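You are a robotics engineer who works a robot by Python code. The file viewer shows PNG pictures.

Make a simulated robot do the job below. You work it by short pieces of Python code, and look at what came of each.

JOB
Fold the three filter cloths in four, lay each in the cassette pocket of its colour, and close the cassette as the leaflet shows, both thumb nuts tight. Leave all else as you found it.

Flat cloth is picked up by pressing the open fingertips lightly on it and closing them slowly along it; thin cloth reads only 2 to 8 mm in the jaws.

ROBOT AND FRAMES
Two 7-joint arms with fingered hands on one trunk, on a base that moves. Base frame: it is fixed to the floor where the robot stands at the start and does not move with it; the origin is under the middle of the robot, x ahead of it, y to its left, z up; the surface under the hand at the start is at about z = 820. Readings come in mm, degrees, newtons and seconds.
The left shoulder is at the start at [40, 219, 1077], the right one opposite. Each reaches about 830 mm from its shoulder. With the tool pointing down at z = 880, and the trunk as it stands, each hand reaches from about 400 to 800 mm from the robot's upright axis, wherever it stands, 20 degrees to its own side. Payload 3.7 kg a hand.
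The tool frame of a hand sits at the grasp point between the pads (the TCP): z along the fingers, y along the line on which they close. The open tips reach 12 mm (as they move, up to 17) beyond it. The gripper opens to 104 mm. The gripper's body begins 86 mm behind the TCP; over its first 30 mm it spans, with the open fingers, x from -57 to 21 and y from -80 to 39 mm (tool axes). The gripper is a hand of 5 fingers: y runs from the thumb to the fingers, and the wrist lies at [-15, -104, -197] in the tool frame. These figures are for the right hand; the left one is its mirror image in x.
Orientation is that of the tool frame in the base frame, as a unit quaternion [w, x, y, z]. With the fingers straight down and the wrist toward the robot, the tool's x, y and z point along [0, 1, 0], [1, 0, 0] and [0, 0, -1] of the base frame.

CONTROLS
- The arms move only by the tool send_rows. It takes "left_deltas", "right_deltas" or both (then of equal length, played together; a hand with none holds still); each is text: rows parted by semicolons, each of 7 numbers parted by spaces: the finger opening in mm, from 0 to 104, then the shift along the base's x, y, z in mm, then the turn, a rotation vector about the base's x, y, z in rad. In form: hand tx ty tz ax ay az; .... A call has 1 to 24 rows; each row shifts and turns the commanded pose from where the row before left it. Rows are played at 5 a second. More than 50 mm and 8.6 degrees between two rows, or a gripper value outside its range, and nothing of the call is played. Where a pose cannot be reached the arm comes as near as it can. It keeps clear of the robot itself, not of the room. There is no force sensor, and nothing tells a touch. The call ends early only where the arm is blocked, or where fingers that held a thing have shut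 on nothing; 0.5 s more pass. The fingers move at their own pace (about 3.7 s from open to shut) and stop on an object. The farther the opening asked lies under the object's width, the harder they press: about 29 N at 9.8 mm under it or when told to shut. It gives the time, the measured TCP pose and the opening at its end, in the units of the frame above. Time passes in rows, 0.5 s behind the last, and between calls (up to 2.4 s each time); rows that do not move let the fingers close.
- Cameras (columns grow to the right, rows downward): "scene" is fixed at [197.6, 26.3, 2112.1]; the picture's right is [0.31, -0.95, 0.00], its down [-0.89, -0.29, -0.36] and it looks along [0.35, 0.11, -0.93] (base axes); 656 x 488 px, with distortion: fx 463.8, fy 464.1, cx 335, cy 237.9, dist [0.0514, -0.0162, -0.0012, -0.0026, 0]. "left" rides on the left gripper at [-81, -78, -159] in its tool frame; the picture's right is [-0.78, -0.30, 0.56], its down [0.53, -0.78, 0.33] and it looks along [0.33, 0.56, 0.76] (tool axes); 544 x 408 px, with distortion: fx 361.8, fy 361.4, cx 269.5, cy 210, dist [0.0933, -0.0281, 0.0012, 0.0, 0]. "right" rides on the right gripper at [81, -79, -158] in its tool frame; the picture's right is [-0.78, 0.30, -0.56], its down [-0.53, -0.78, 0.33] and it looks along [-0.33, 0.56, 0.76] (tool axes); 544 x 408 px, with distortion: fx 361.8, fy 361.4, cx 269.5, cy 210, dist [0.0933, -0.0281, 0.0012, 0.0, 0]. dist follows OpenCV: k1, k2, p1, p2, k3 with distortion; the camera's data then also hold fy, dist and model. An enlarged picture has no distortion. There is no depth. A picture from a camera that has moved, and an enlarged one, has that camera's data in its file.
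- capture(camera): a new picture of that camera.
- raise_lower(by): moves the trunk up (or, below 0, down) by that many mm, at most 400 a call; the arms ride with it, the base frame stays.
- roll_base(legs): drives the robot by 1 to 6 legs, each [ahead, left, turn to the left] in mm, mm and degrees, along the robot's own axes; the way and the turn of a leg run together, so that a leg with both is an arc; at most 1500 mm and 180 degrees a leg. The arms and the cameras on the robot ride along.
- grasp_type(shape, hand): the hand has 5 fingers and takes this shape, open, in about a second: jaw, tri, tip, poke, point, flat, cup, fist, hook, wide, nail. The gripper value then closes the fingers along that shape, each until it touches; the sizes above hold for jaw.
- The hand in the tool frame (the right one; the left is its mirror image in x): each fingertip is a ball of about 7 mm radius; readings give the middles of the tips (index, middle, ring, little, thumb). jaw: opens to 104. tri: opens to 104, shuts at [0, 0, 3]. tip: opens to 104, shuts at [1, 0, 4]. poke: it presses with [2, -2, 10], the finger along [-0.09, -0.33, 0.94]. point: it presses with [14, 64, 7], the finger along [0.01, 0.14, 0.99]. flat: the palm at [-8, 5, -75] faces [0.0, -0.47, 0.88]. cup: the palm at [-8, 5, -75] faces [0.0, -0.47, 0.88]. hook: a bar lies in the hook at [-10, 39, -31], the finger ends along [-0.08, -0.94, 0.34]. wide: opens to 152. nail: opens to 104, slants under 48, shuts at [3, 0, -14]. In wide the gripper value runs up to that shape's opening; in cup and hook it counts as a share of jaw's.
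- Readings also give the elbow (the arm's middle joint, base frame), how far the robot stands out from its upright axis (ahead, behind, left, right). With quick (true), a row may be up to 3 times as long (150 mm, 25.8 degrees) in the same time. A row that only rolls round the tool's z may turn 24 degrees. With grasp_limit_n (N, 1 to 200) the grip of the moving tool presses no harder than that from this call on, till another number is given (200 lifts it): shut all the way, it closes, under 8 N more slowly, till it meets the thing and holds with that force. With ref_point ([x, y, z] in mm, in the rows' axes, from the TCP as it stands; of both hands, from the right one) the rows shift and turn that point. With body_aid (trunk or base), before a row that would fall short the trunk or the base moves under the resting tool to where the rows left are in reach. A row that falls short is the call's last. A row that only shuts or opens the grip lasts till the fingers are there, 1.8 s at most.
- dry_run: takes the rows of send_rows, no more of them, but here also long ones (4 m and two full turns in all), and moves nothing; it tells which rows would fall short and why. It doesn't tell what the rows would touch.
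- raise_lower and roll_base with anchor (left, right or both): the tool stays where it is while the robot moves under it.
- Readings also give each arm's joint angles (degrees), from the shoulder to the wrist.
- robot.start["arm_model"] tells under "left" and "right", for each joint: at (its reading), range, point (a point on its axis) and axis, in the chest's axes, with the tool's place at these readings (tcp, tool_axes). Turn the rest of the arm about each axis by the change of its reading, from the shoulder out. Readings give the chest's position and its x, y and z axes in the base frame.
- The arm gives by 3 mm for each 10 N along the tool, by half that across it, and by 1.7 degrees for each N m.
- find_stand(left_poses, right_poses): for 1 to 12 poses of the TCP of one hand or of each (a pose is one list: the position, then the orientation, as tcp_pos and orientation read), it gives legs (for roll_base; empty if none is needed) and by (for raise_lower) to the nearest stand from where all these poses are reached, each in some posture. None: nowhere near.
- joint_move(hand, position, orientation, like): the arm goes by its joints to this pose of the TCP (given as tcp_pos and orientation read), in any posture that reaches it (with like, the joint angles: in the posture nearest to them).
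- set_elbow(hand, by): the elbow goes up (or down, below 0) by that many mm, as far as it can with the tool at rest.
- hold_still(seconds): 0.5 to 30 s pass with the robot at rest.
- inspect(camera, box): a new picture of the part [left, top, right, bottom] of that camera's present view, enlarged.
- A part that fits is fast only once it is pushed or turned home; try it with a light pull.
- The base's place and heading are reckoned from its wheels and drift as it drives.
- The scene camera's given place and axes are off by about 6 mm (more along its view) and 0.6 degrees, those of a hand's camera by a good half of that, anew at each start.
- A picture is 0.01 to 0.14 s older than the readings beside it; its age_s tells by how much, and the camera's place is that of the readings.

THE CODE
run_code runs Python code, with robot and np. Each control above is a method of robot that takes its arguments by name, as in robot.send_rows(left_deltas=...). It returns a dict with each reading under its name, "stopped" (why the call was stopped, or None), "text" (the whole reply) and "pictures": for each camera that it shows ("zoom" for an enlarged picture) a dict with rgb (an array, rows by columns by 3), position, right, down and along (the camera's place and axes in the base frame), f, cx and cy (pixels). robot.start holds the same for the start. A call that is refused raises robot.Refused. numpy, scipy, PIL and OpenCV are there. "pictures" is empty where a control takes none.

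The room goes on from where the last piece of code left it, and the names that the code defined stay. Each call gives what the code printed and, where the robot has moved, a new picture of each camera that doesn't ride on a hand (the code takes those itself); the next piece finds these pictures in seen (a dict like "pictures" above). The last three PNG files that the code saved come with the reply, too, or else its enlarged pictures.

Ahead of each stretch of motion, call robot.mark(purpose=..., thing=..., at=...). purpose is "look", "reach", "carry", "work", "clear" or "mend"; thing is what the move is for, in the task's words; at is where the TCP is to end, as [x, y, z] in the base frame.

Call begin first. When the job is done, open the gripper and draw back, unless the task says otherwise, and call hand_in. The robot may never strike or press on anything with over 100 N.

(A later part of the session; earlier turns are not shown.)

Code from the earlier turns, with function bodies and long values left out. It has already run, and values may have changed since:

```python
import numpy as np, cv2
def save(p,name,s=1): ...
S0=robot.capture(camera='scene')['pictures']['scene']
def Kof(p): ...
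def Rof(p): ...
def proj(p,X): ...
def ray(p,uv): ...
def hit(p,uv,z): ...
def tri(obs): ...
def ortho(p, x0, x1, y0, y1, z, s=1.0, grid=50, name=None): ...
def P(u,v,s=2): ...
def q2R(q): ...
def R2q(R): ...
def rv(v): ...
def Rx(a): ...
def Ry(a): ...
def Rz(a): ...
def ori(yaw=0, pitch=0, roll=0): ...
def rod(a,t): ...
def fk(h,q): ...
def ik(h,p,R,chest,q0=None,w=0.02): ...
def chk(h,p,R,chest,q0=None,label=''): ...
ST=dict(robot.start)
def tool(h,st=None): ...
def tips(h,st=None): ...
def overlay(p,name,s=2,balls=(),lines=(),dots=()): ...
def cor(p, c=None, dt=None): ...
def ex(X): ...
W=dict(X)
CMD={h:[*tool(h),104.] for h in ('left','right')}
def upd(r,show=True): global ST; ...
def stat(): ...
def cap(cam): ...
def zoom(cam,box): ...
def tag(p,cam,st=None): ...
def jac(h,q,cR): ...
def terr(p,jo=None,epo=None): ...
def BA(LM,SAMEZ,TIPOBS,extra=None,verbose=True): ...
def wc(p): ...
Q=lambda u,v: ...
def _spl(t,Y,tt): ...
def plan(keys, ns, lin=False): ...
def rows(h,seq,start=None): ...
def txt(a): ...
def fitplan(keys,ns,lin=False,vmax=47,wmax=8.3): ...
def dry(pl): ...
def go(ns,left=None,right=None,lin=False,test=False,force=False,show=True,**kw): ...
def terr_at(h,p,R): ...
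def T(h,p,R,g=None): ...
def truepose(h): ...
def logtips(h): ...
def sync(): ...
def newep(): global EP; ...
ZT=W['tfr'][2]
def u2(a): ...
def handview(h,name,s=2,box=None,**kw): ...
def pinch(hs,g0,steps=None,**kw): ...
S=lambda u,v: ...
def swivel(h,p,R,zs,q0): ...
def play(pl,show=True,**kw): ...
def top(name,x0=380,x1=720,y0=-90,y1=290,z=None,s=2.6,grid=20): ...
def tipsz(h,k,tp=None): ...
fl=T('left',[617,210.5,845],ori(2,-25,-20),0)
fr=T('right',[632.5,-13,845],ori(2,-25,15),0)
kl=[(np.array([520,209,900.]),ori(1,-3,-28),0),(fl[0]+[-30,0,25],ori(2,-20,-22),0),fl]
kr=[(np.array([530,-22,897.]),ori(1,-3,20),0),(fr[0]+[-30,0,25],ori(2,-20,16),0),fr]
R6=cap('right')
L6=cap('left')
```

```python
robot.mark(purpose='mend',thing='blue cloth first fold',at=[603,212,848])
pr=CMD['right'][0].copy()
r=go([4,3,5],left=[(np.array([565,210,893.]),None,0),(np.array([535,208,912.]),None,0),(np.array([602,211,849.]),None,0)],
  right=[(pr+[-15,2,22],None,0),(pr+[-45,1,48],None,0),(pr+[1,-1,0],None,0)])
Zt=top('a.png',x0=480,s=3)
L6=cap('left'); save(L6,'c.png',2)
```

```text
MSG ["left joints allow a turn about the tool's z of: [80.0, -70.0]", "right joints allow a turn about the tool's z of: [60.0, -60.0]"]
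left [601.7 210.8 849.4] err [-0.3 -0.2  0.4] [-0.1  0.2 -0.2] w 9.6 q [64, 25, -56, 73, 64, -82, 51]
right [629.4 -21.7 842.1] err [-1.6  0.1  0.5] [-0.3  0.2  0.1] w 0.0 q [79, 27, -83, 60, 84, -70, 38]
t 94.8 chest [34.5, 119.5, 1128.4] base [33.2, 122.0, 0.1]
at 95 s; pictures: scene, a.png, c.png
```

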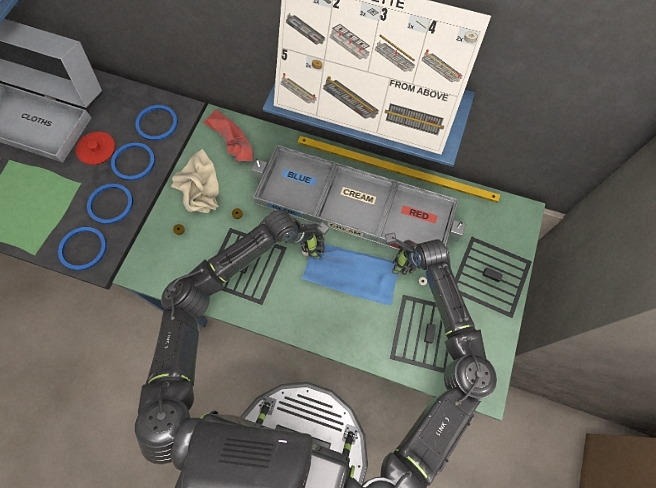

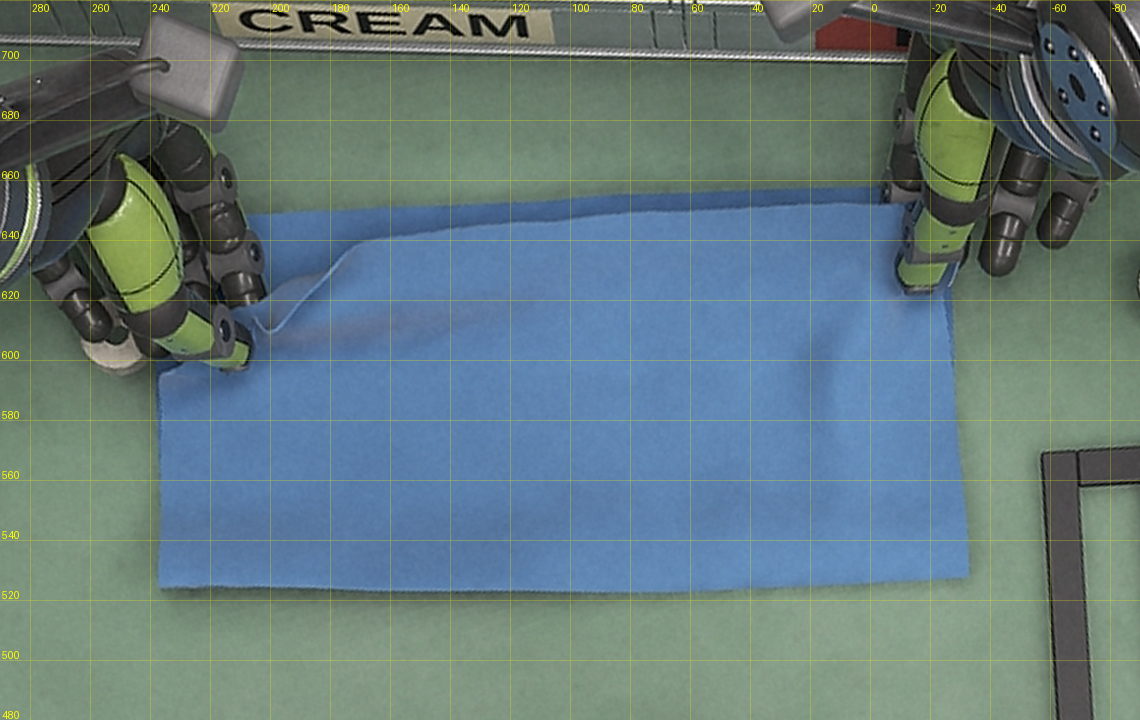

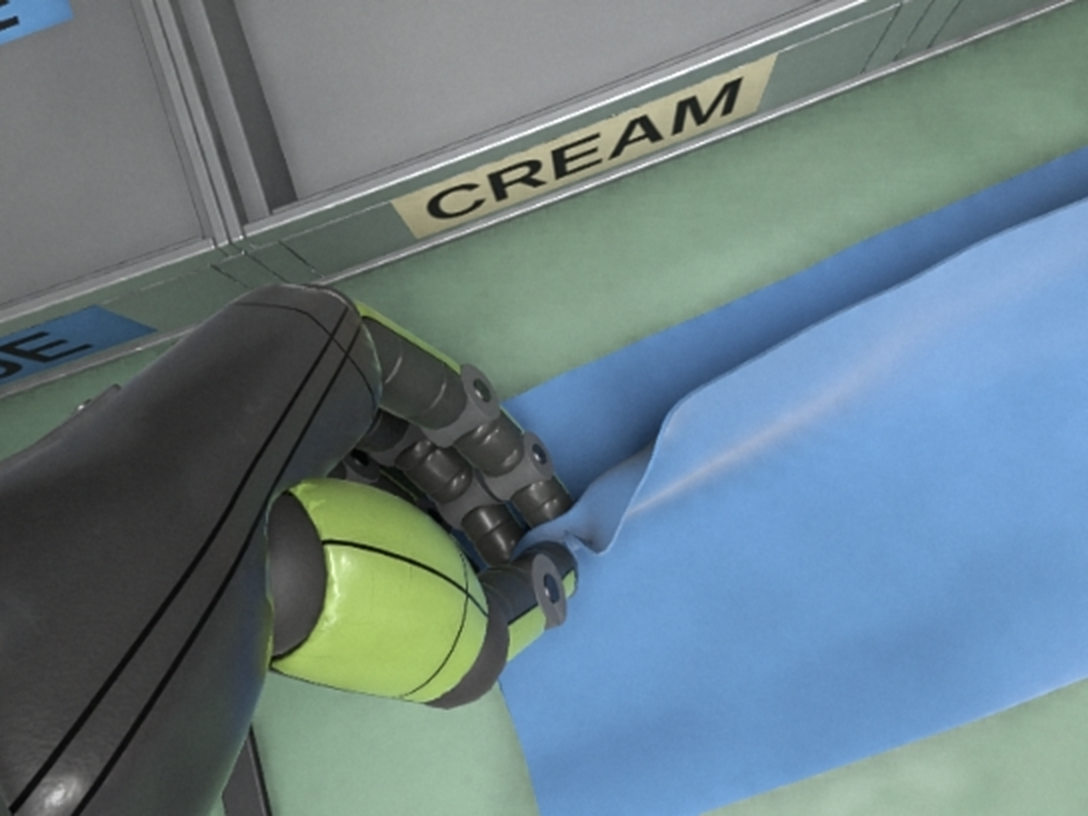

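```python
robot.mark(purpose='clear',thing='blue cloth',at=[600,300,960])
pl_=CMD['left'][0].copy(); pr=CMD['right'][0].copy()
r=go([2,4],left=[(pl_+[4,0,0],None,22),(pl_+[6,1,2],None,22)],right=[(pr+[3,0,0],None,22),(pr+[4,0,2],None,22)],show=False)
logtips('left'); logtips('right')
L6=cap('left'); save(L6,'b.png',1.5)
r=go([4,7],left=[(pl_+[36,14,22],None,22),(np.array([590,330,950.]),ori(-35,-5,-5),30)],right=[(pr+[20,-6,28],None,22),(np.array([590,-90,940.]),ori(45,-5,0),40)])
Zt=top('a.png',x0=480,s=3)
R6=cap('right'); save(R6,'c.png',2)
```

```text
MSG ["left joints allow a turn about the tool's z of: [80.0, -70.0]", "right joints allow a turn about the tool's z of: [60.0, -50.0]"]
left jaw 19.8 [[-6.7, 18.4, 4.1], [11.0, 17.4, 4.1], [26.4, 17.7, -0.6], [42.3, 20.8, -12.1], [0.4, -19.4, 3.2]]
right jaw 20.8 [[6.4, 17.2, 5.2], [-10.7, 18.2, 4.0], [-27.6, 18.2, -0.1], [-42.7, 19.7, -12.1], [-0.5, -19.3, 3.0]]
MSG ["left joints allow a turn about the tool's z of: [80.0, -160.0]", "right joints allow a turn about the tool's z of: [180.0, -80.0]"]
left [590.1 329.5 949.8] err [ 0.1 -0.5 -0.2] [ 0.   0.  -0.2] w 27.6 q [68, 44, -50, 88, 76, -80, 2]
right [589.2 -90.1 940.1] err [-0.8 -0.1  0.1] [-0.2 -0.3 -0.3] w 41.5 q [84, 48, -77, 88, 89, -66, -7]
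t 100.0 chest [33.6, 119.7, 1128.3] base [33.2, 122.0, 0.1]
at 100 s; pictures: scene, b.png, a.png, c.png
```

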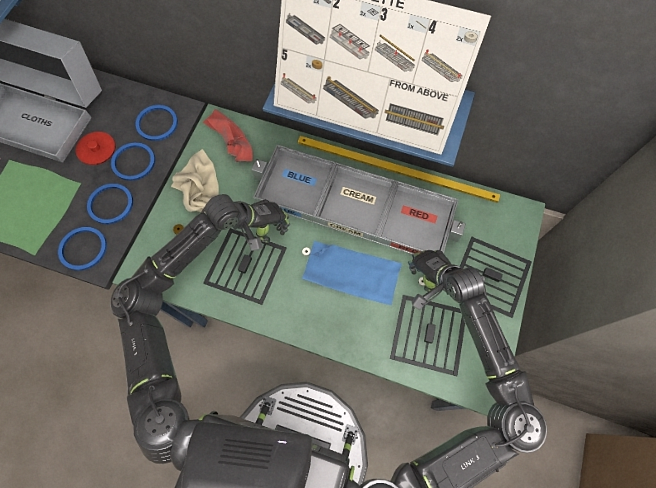

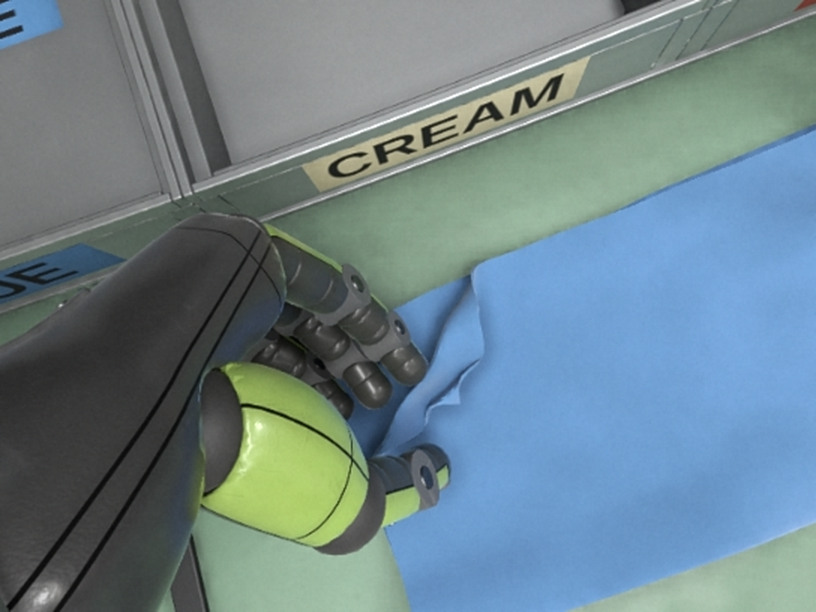

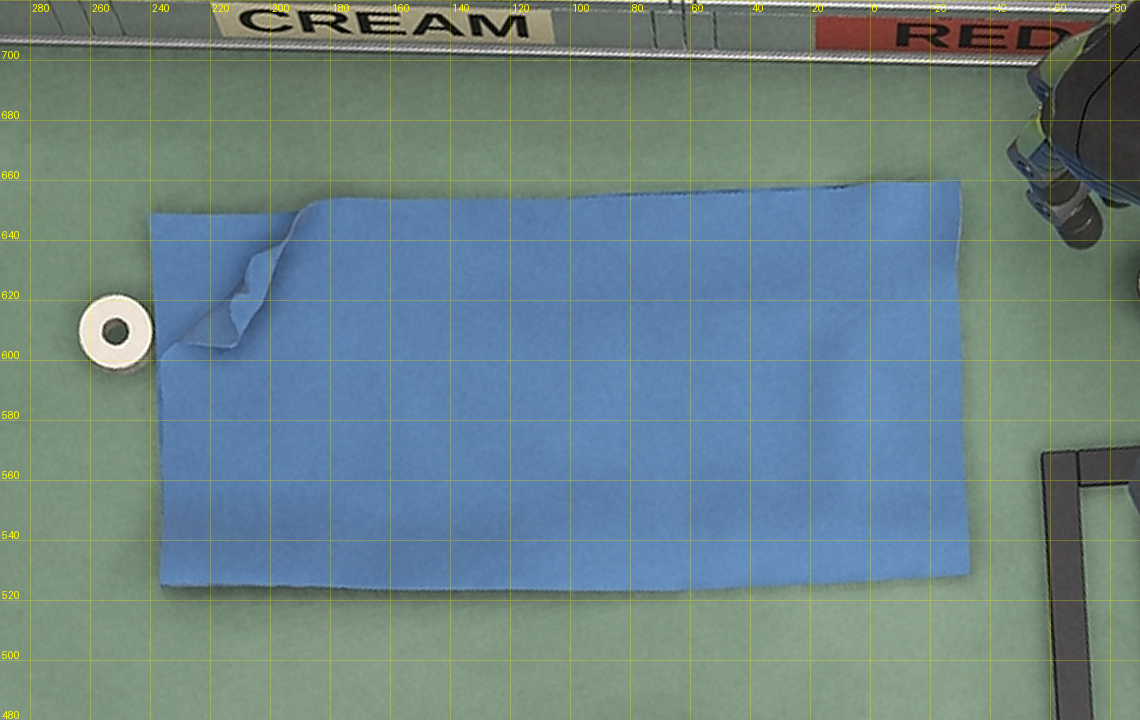

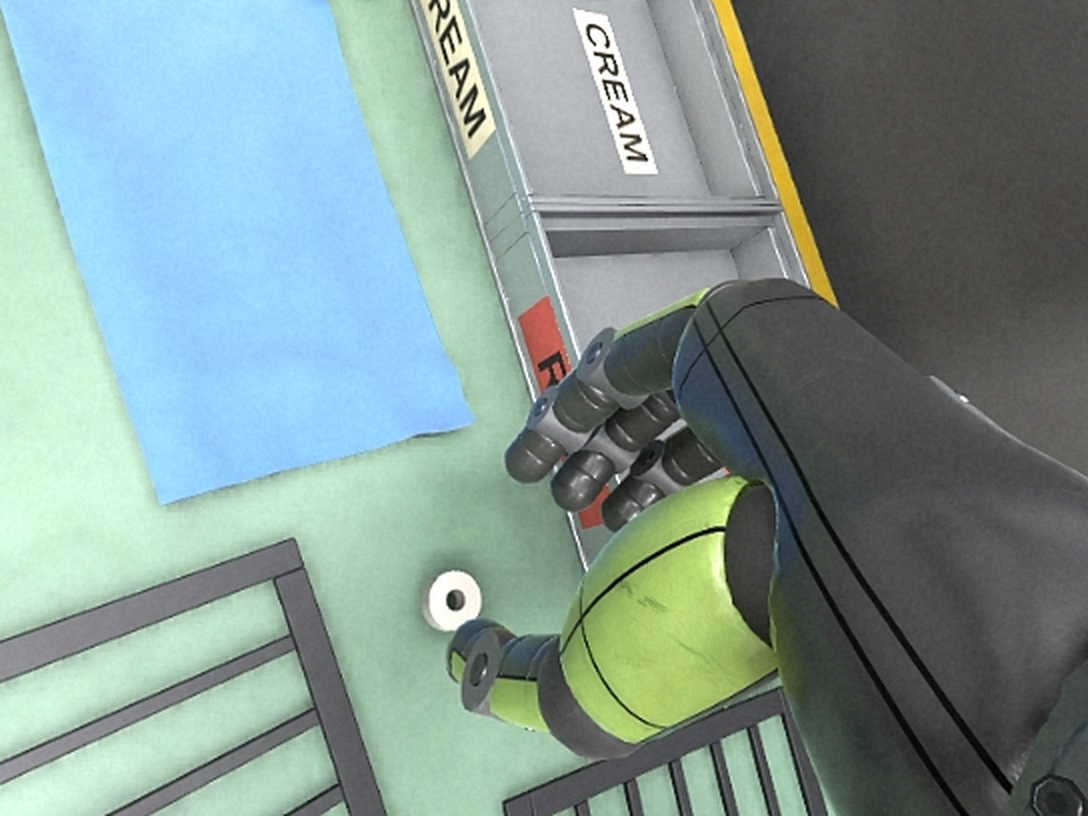

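```python
Rs=ori(-45,0,0)
k0=T('left',[577,168,836.5],Rs,0); k1=T('left',[600,191,835],Rs,0); k2=T('left',[646,237,834.5],Rs,0)
robot.mark(purpose='work',thing='blue cloth corner',at=k2[0].round().tolist())
r=go([7,3,2,8],left=[(k0[0]+[-3,10,35],k0[1],0),k0,k1,k2],show=True); logtips('left')
L6=cap('left'); save(L6,'b.png',2)
Zt=top('a.png',x0=480,s=3)
```

```text
MSG ["left joints allow a turn about the tool's z of: [50.0, -130.0]"]
left [648.  239.2 834.6] err [-0.3 -0.5 -0.1] [ 0.2  0.6 -0.1] w 0.0 q [62, 28, -57, 71, 68, -62, -12]
right [589.1 -90.3 940. ] err [-0.9 -0.3  0. ] [-0.2 -0.2 -0.3] w 41.5 q [84, 48, -77, 88, 89, -66, -7]
t 104.3 chest [33.9, 119.4, 1127.6] base [33.2, 122.0, 0.1]
left jaw 0.0 [[-6.3, 2.6, 4.0], [10.5, 1.3, 3.8], [27.8, -0.1, 0.3], [43.1, 1.7, -12.4], [-0.2, -5.7, 2.6]]
at 105 s; pictures: scene, b.png, a.png
```

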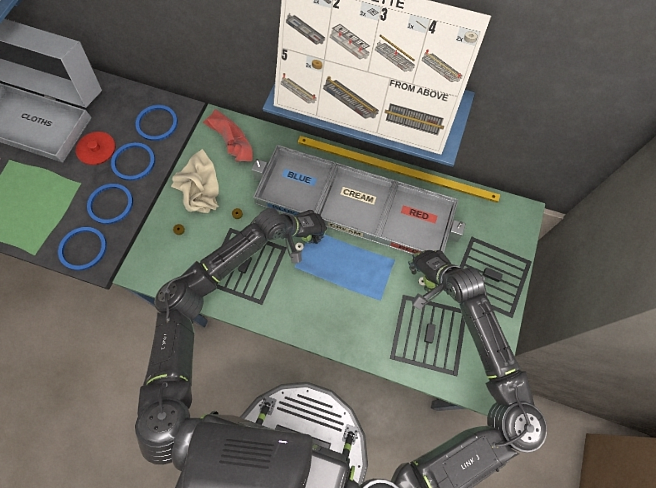

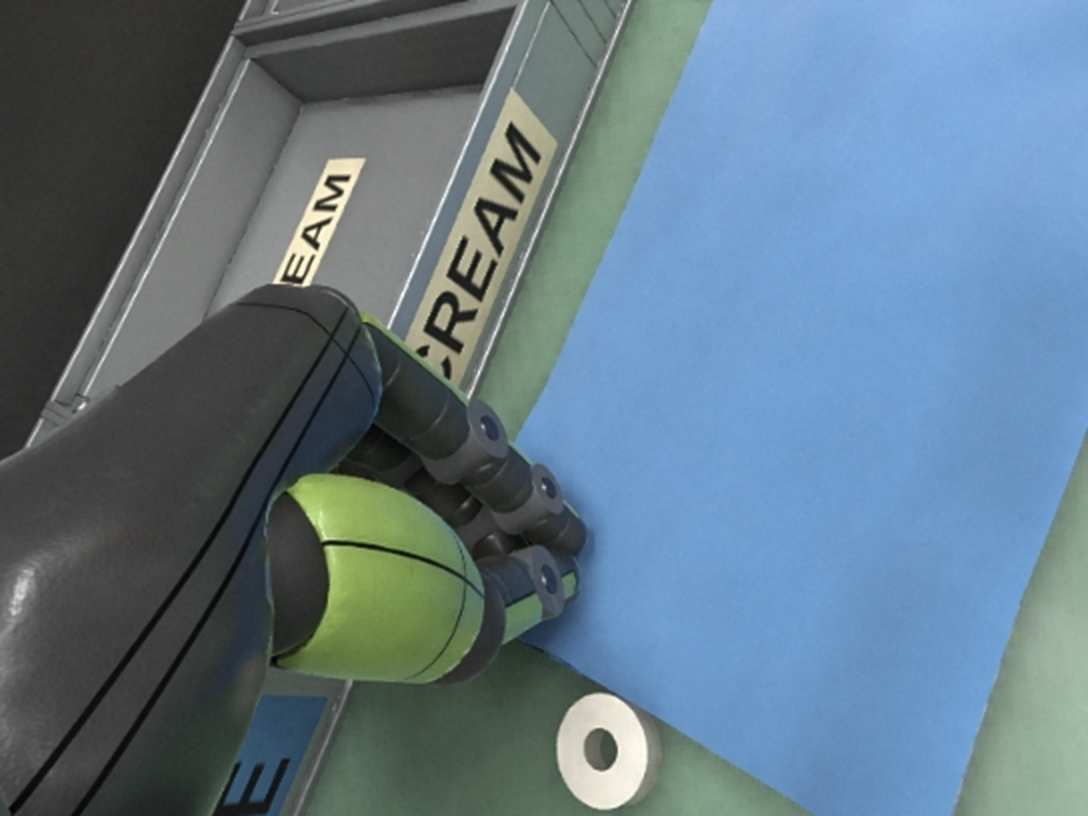

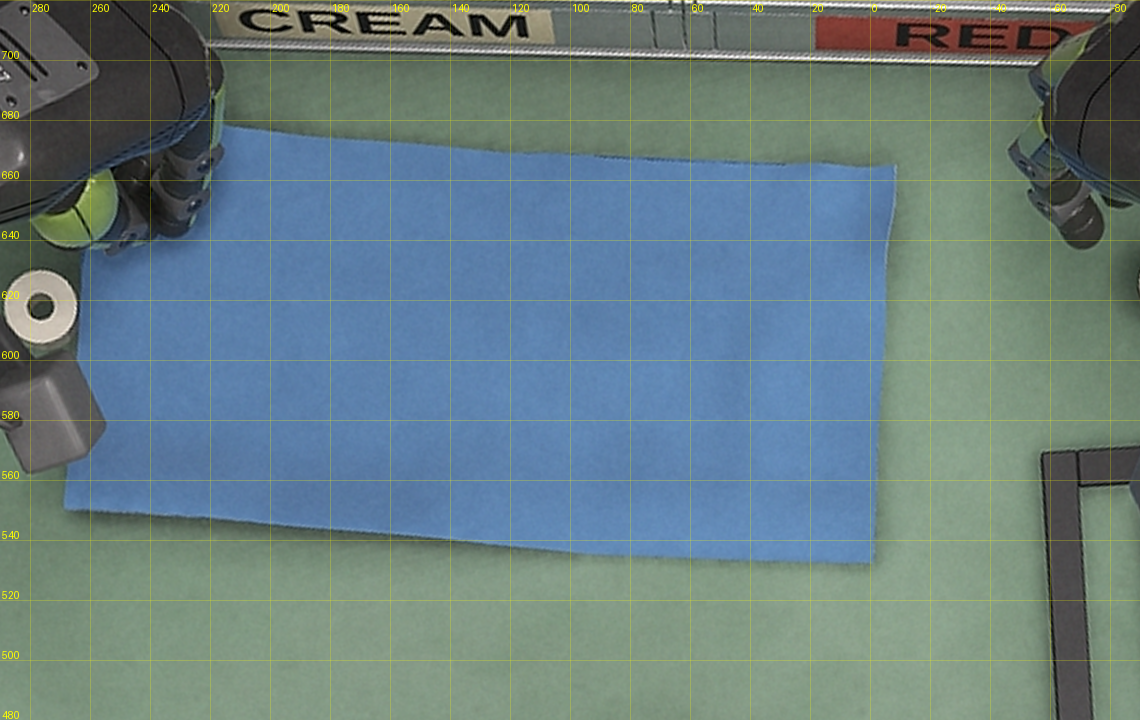

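```python
robot.mark(purpose='clear',thing='blue cloth',at=[610,330,930])
p=CMD['left'][0].copy()
r=go([2,5],left=[(p+[0,0,18],None,0),(np.array([615,330,930.]),ori(-60,0,0),0)])
L6=cap('left'); save(L6,'b.png',2)
Zt=top('a.png',x0=480,y0=-60,y1=320,s=3)
```

```text
MSG ["left joints allow a turn about the tool's z of: [60.0, -190.0]"]
left [614.7 330.1 930.9] err [-0.3  0.1  0.9] [-0.2 -0.1  0. ] w 0.0 q [68, 40, -51, 75, 87, -77, -34]
right [589.1 -89.8 940.1] err [-0.9  0.2  0.1] [-0.3 -0.1 -0.3] w 41.5 q [84, 48, -77, 87, 89, -66, -7]
t 106.4 chest [33.7, 119.9, 1127.3] base [33.2, 122.0, 0.1]
at 106 s; pictures: scene, b.png, a.png
```

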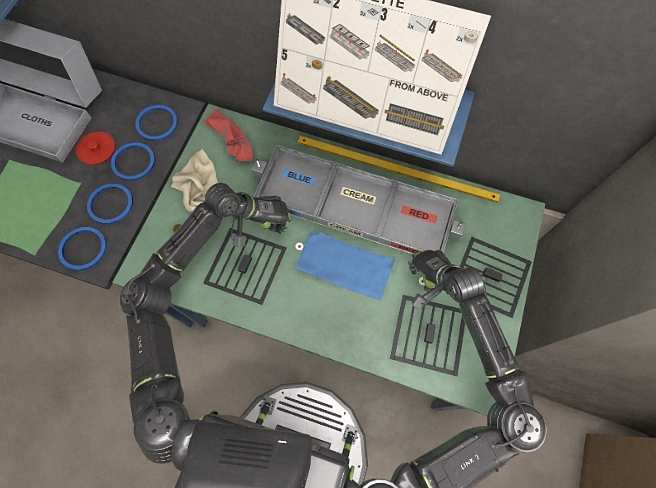

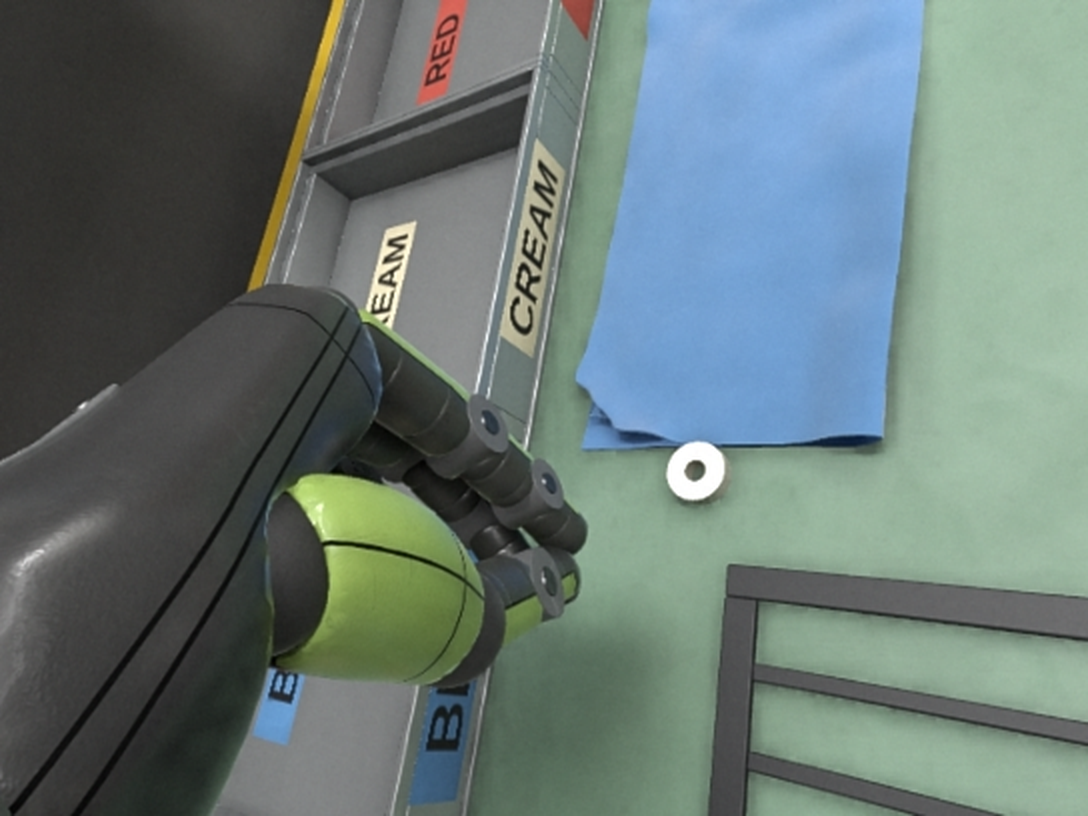

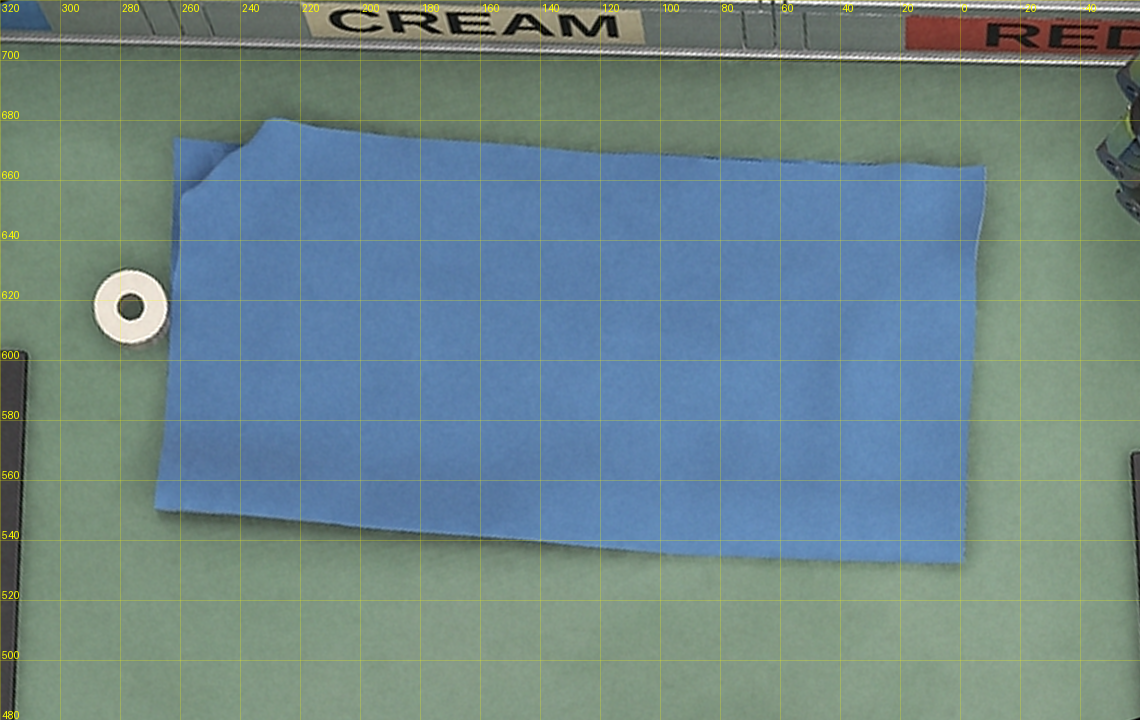

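```python
cs=np.array([605.1,130.3,0]); 
kA=T('left',[cs[0]-4,cs[1]+0.2,830.0],ori(-93,1),44); print(kA[0])
robot.mark(purpose='reach',thing='blue cloth middle',at=kA[0].round().tolist())
r=go([9,5],left=[(kA[0]+[0,8,32],kA[1],44),kA]); logtips('left')
L3=handview('left','a.png')
r=pinch(['left'],44); r=go([4],left=[(None,None,0)]); logtips('left')
L4=handview('left','b.png')
Zt=top('c.png',x0=480,y0=-60,y1=320,s=3)
```

```text
[603.69789169 132.83100323 829.94592954]
MSG ["left joints allow a turn about the tool's z of: [20.0, -180.0]"]
left [604.2 132.4 832.9] err [ 0.5 -0.4  3. ] [ 0.4 -0.1  0.1] w 45.0 q [67, 11, -58, 51, 88, -76, -63]
right [588.9 -91.  940.2] err [-1.1 -1.   0.2] [-0.2 -0.2 -0.3] w 41.5 q [84, 48, -77, 87, 89, -66, -7]
t 109.7 chest [33.2, 118.8, 1128.3] base [33.2, 122.0, 0.1]
left jaw 45.0 [[-6.1, 29.3, 3.3], [11.3, 29.1, 4.0], [27.5, 29.4, 0.0], [42.5, 32.3, -12.6], [-0.1, -31.8, 3.7]]
MSG ["left joints allow a turn about the tool's z of: [20.0, -180.0]"]
left [603.9 131.6 831.5] err [ 0.2 -1.2  1.6] [0.1 0.  0.1] w 17.1 q [67, 11, -58, 51, 89, -76, -63]
right [589.2 -90.9 940.1] err [-0.8 -0.9  0.1] [-0.2 -0.2 -0.3] w 41.5 q [84, 48, -77, 88, 89, -66, -7]
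t 112.2 chest [33.7, 118.6, 1128.2] base [33.2, 122.0, 0.1]
MSG ["left joints allow a turn about the tool's z of: [20.0, -180.0]"]
left [603.9 131.6 831.4] err [ 0.2 -1.2  1.5] [ 0.1 -0.1  0.1] w 17.1 q [67, 11, -58, 51, 89, -76, -63]
right [589.2 -91.  940.1] err [-0.8 -1.   0.1] [-0.2 -0.2 -0.3] w 41.5 q [84, 48, -77, 88, 89, -66, -7]
t 113.1 chest [33.7, 118.6, 1128.2] base [33.2, 122.0, 0.1]
left jaw 17.1 [[-5.8, 12.0, 1.5], [11.2, 14.0, 3.4], [27.3, 12.0, 0.1], [43.0, 12.5, -12.0], [0.0, -8.8, 1.5]]
at 113 s; pictures: scene, a.png, b.png, c.png
```

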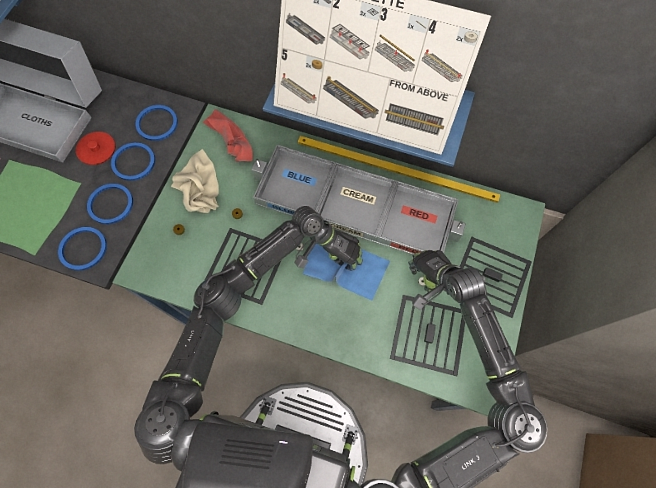

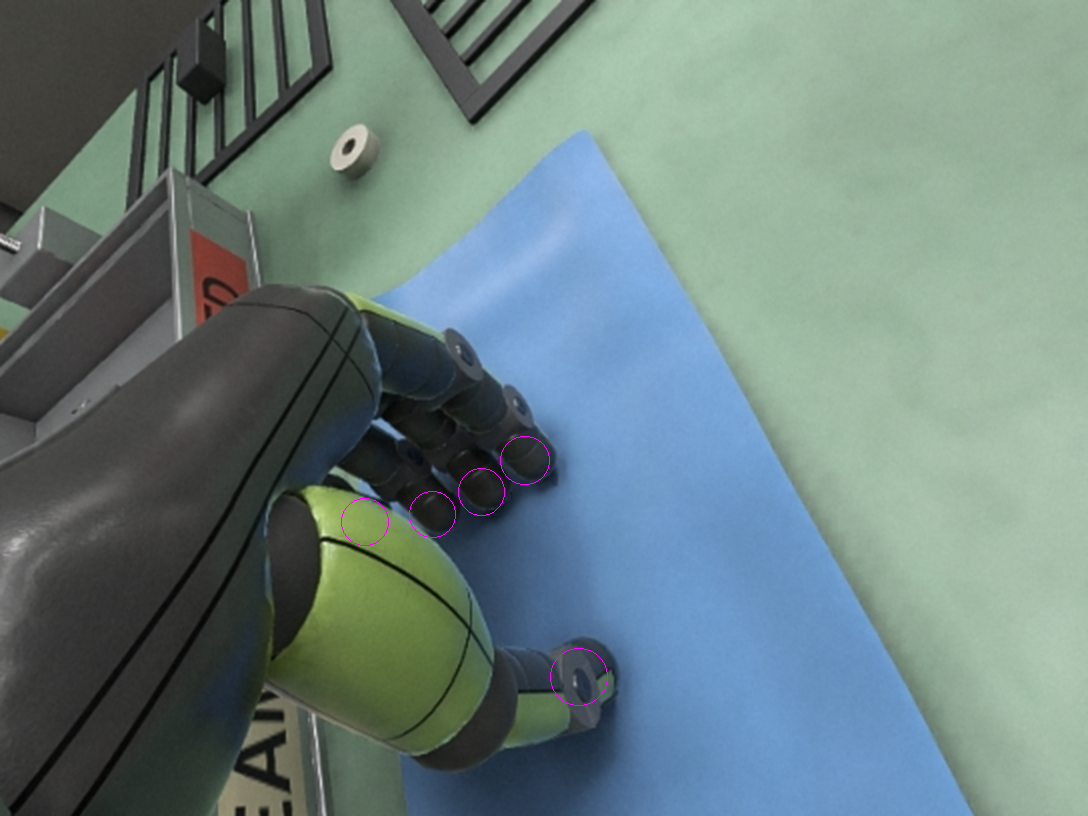

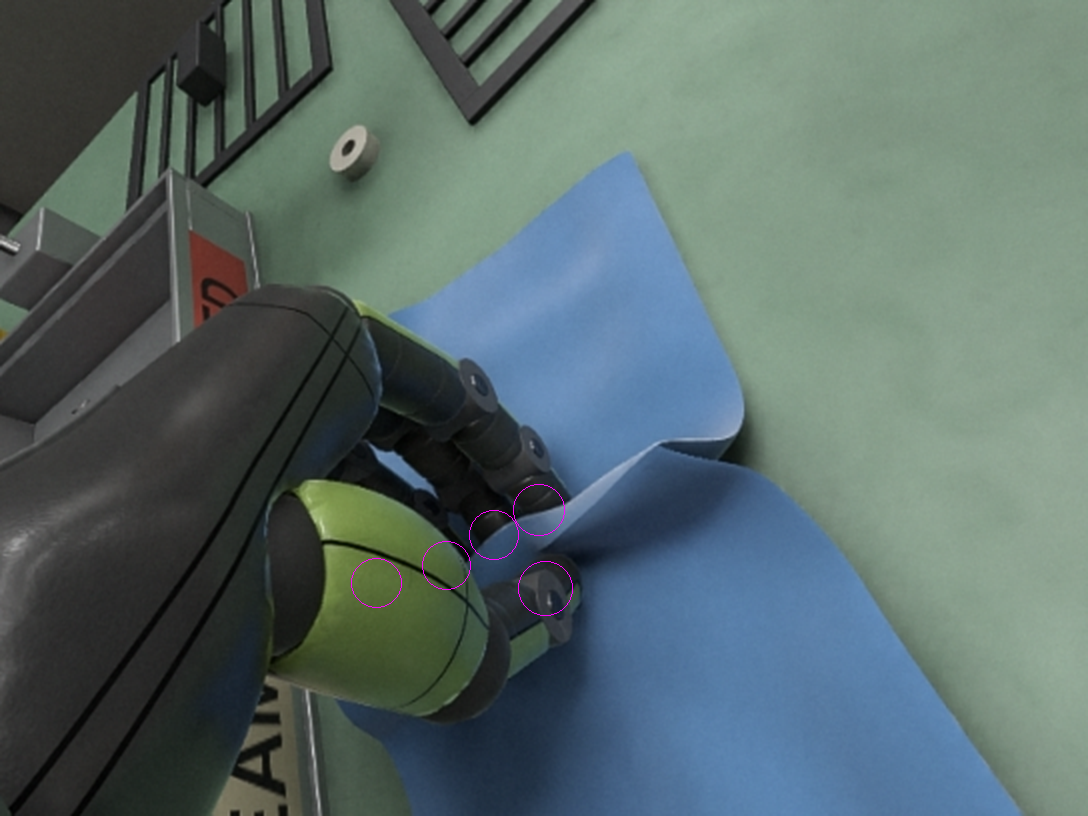

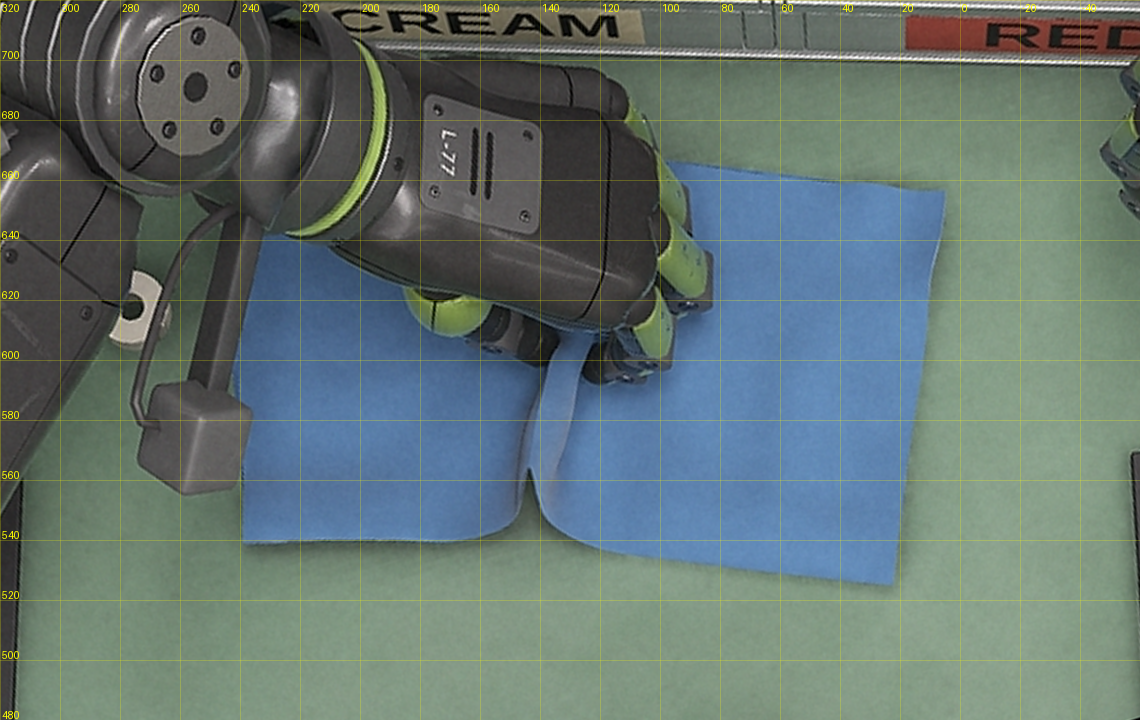

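```python
robot.mark(purpose='carry',thing='folded blue cloth',at=[760,354,865])
p=CMD['left'][0].copy()
r=go([3,7,9],left=[(p+[0,0,12],None,0),(p+[0,3,135],ori(-85,1),0),(np.array([615,240,1005.]),ori(-15,5),0)]); logtips('left')
L4=cap('left'); save(L4,'b.png',2)
R4b=cap('right'); save(R4b,'c.png',2)
Zh=zoom('scene',[260,200,360,290]); save(Zh,'a.png',1.6)
```

```text
MSG ["left joints allow a turn about the tool's z of: [110.0, -130.0]"]
left [ 614.8  239.4 1005.4] err [-0.2 -0.6  0.4] [ 0.1  0.2 -0. ] w 17.1 q [76, 34, -58, 96, 53, -83, 38]
right [589.4 -90.5 940. ] err [-0.6 -0.5  0. ] [-0.2 -0.2 -0.3] w 41.5 q [84, 48, -77, 88, 89, -66, -7]
t 117.9 chest [33.8, 119.5, 1127.6] base [33.2, 122.0, 0.1]
left jaw 17.1 [[-5.8, 12.0, 1.5], [11.0, 13.4, 3.1], [27.0, 9.5, 0.0], [43.0, 12.5, -12.0], [0.7, -8.2, 0.6]]
at 119 s; pictures: scene, b.png, c.png, a.png
```

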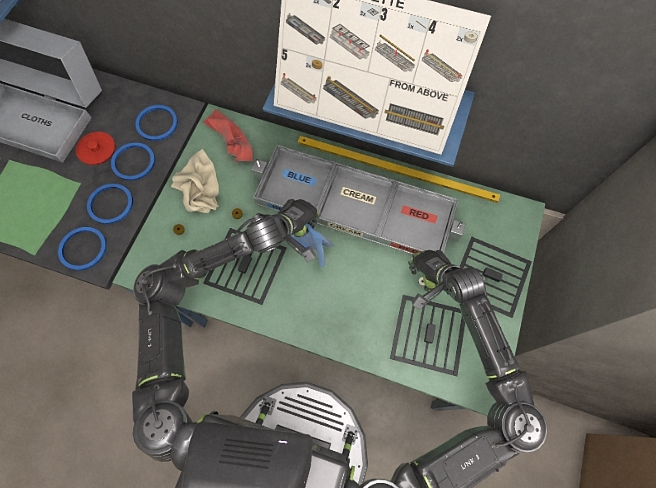

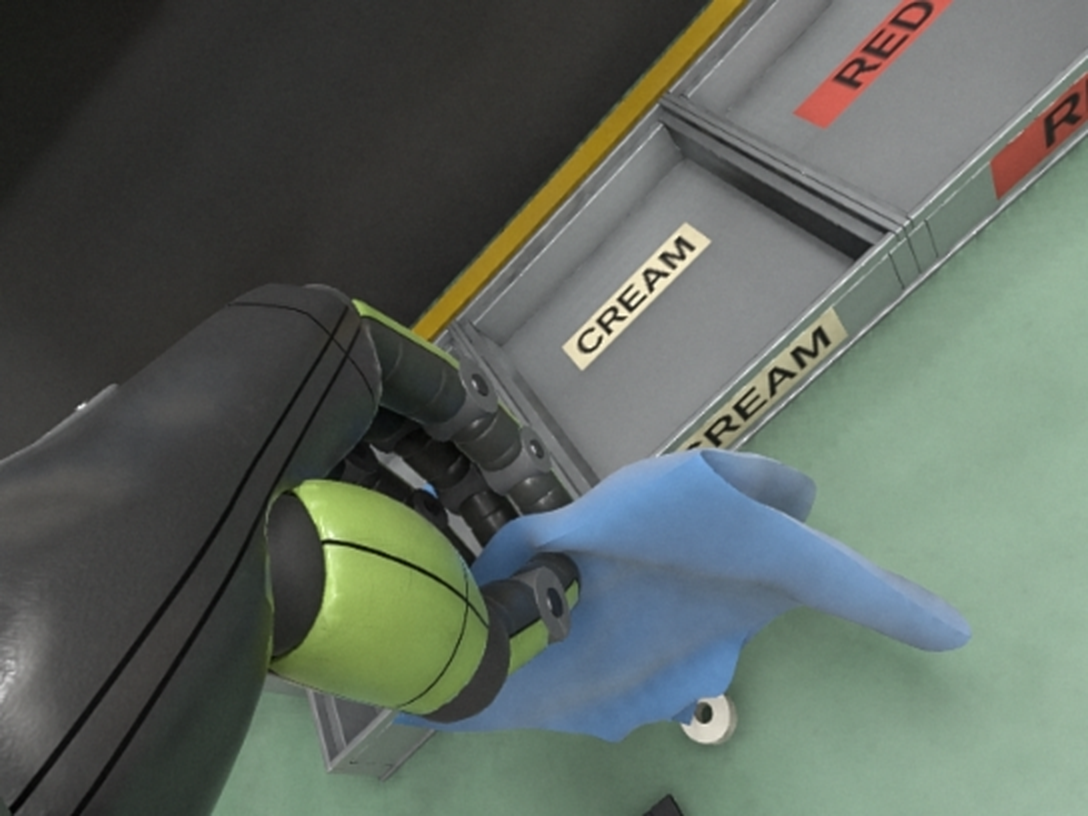

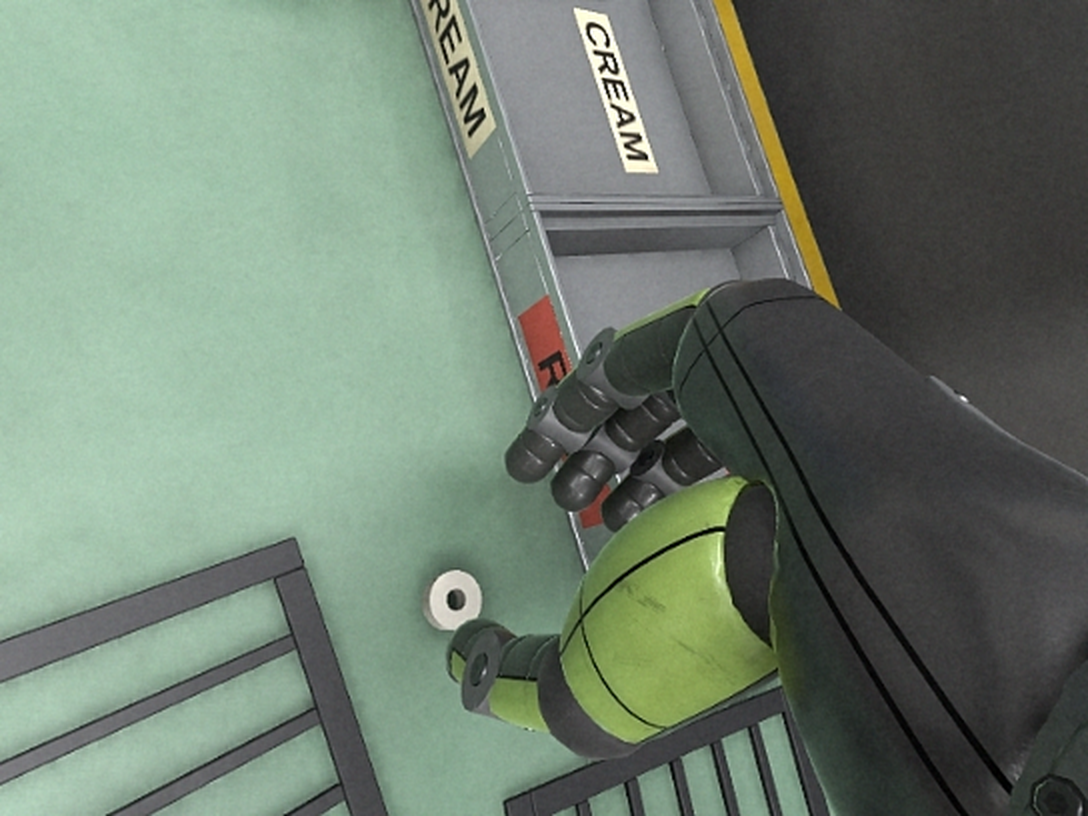

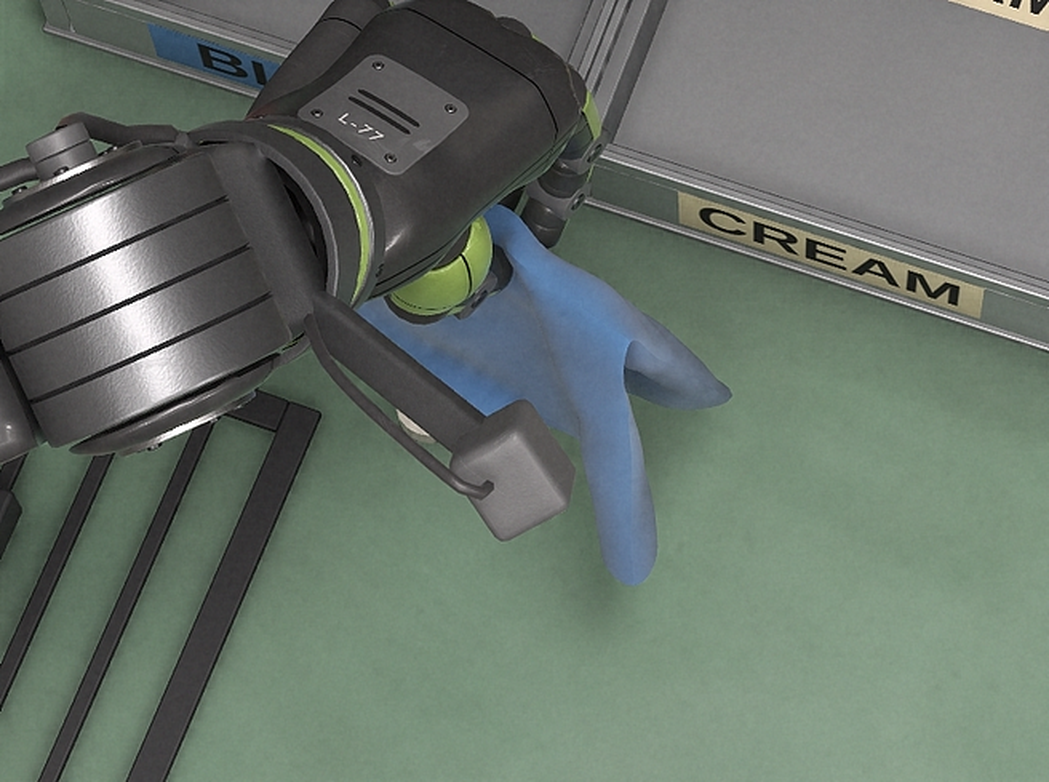

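```python
tp_,tR_=truepose('left')
for a,b in [((635,582),(964,642)),((730,395),(812,495)),((630,343),(700,452)),((572,432),(745,640)),((572,432),(790,608))]:
    X_,res=tri([(wc(Zh),S(*a)),(wc(L4),P(*b))]); print(a,b,X_,res,'tool',(tR_.T@(X_-tp_)).round(0))
L7=zoom('left',[190,200,500,400]); save(L7,'a.png',2.2)
```

```text
(635, 582) (964, 642) [555.9 177.6 897.4] [2.4 2.4] tool [-72. -48. 104.]
(730, 395) (812, 495) [632.9 173.  873.5] [1.3 1.3] tool [-56.  26. 134.]
(630, 343) (700, 452) [ 583.   186.3 1029.8] [0. 0.] tool [-57. -13. -26.]
(572, 432) (745, 640) [ 536.6  191.9 1069.3] [5. 5.] tool [-64. -56. -69.]
(572, 432) (790, 608) [563.6 198.7 992. ] [0.9 0.9] tool [-50. -38.  10.]
at 119 s; pictures: a.png
```

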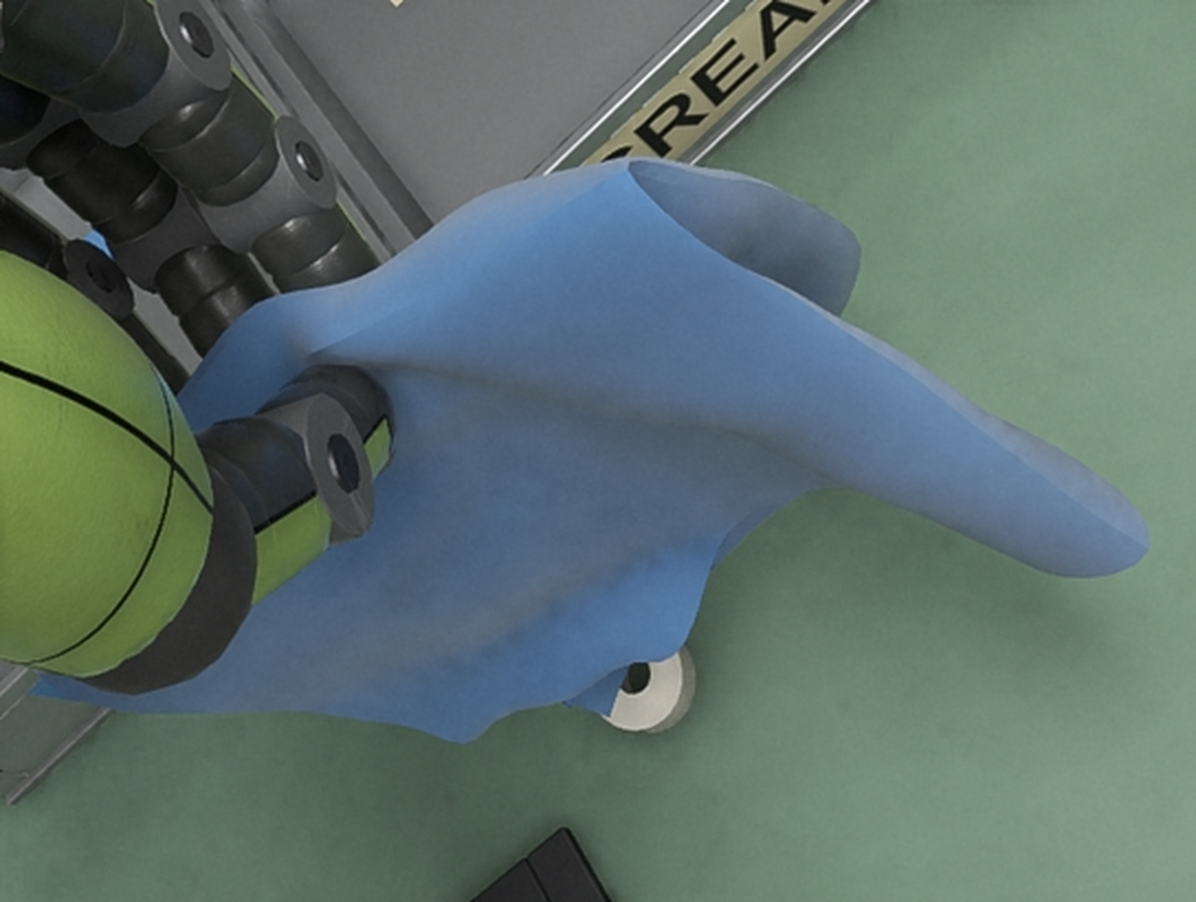

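```python
r=robot.roll_base(legs=[[92,80,0]]); upd(r,False); sync(); newep(); stat()
def pocket(i,u=0,v=0,z=0):
    # i: 0 blue, 1 cream, 2 red; u ahead, v left in the cassette's axes
    c=(W['cnl']+W['cfl']+W['cfr']+W['cnr'])/4; ey=(W['cnl']+W['cfl']-W['cfr']-W['cnr']); ey[2]=0; ey/=np.linalg.norm(ey); exx=np.array([ey[1],-ey[0],0])
    q=c+ey*(v+(1-i)*197)+exx*u; q[2]=z; return q
print([pocket(i).round(1) for i in range(3)], np.degrees(np.arctan2(*(pocket(0,100)-pocket(0))[[1,0]])))
k=T('left',pocket(0,45,-4,1000),ori(-1.3,48),0)
r=go([8],left=[k])
L4=cap('left'); overlay(wc(L4),'b.png',dots=list(W.values()))
R4b=cap('right'); overlay(wc(R4b),'c.png',dots=list(W.values()))
Zh=zoom('scene',[250,135,350,225]); save(Zh,'a.png',1.6)
```

```text
left [ 709.8  318.1 1005. ] err [0. 0. 0.] [0. 0. 0.] w 17.1 q [76, 34, -58, 97, 53, -83, 38]
right [684.1 -11.6 940.4] err [0. 0. 0.] [0. 0. 0.] w 41.5 q [84, 48, -77, 88, 89, -66, -7]
t 121.3 chest [128.9, 198.1, 1127.5] base [125.6, 201.4, -0.3]
[array([805.7, 354. ,   0. ]), array([801.2, 157.1,   0. ]), array([796.8, -39.9,   0. ])] -1.2942915725823176
MSG ["left joints allow a turn about the tool's z of: [50.0, -150.0]"]
left [ 852.5  351.7 1000.1] err [-0.  -0.4 -0.3] [-0.1  0.2 -0.1] w 16.7 q [59, 29, -55, 86, -8, -47, 65]
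right [684.3 -12.  940.4] err [ 0.2 -0.4  0. ] [ 0.1 -0.1  0. ] w 41.5 q [84, 48, -77, 88, 89, -66, -7]
t 123.8 chest [128.7, 197.8, 1126.6] base [125.5, 201.3, -0.4]
at 125 s; pictures: scene, b.png, c.png, a.png
```

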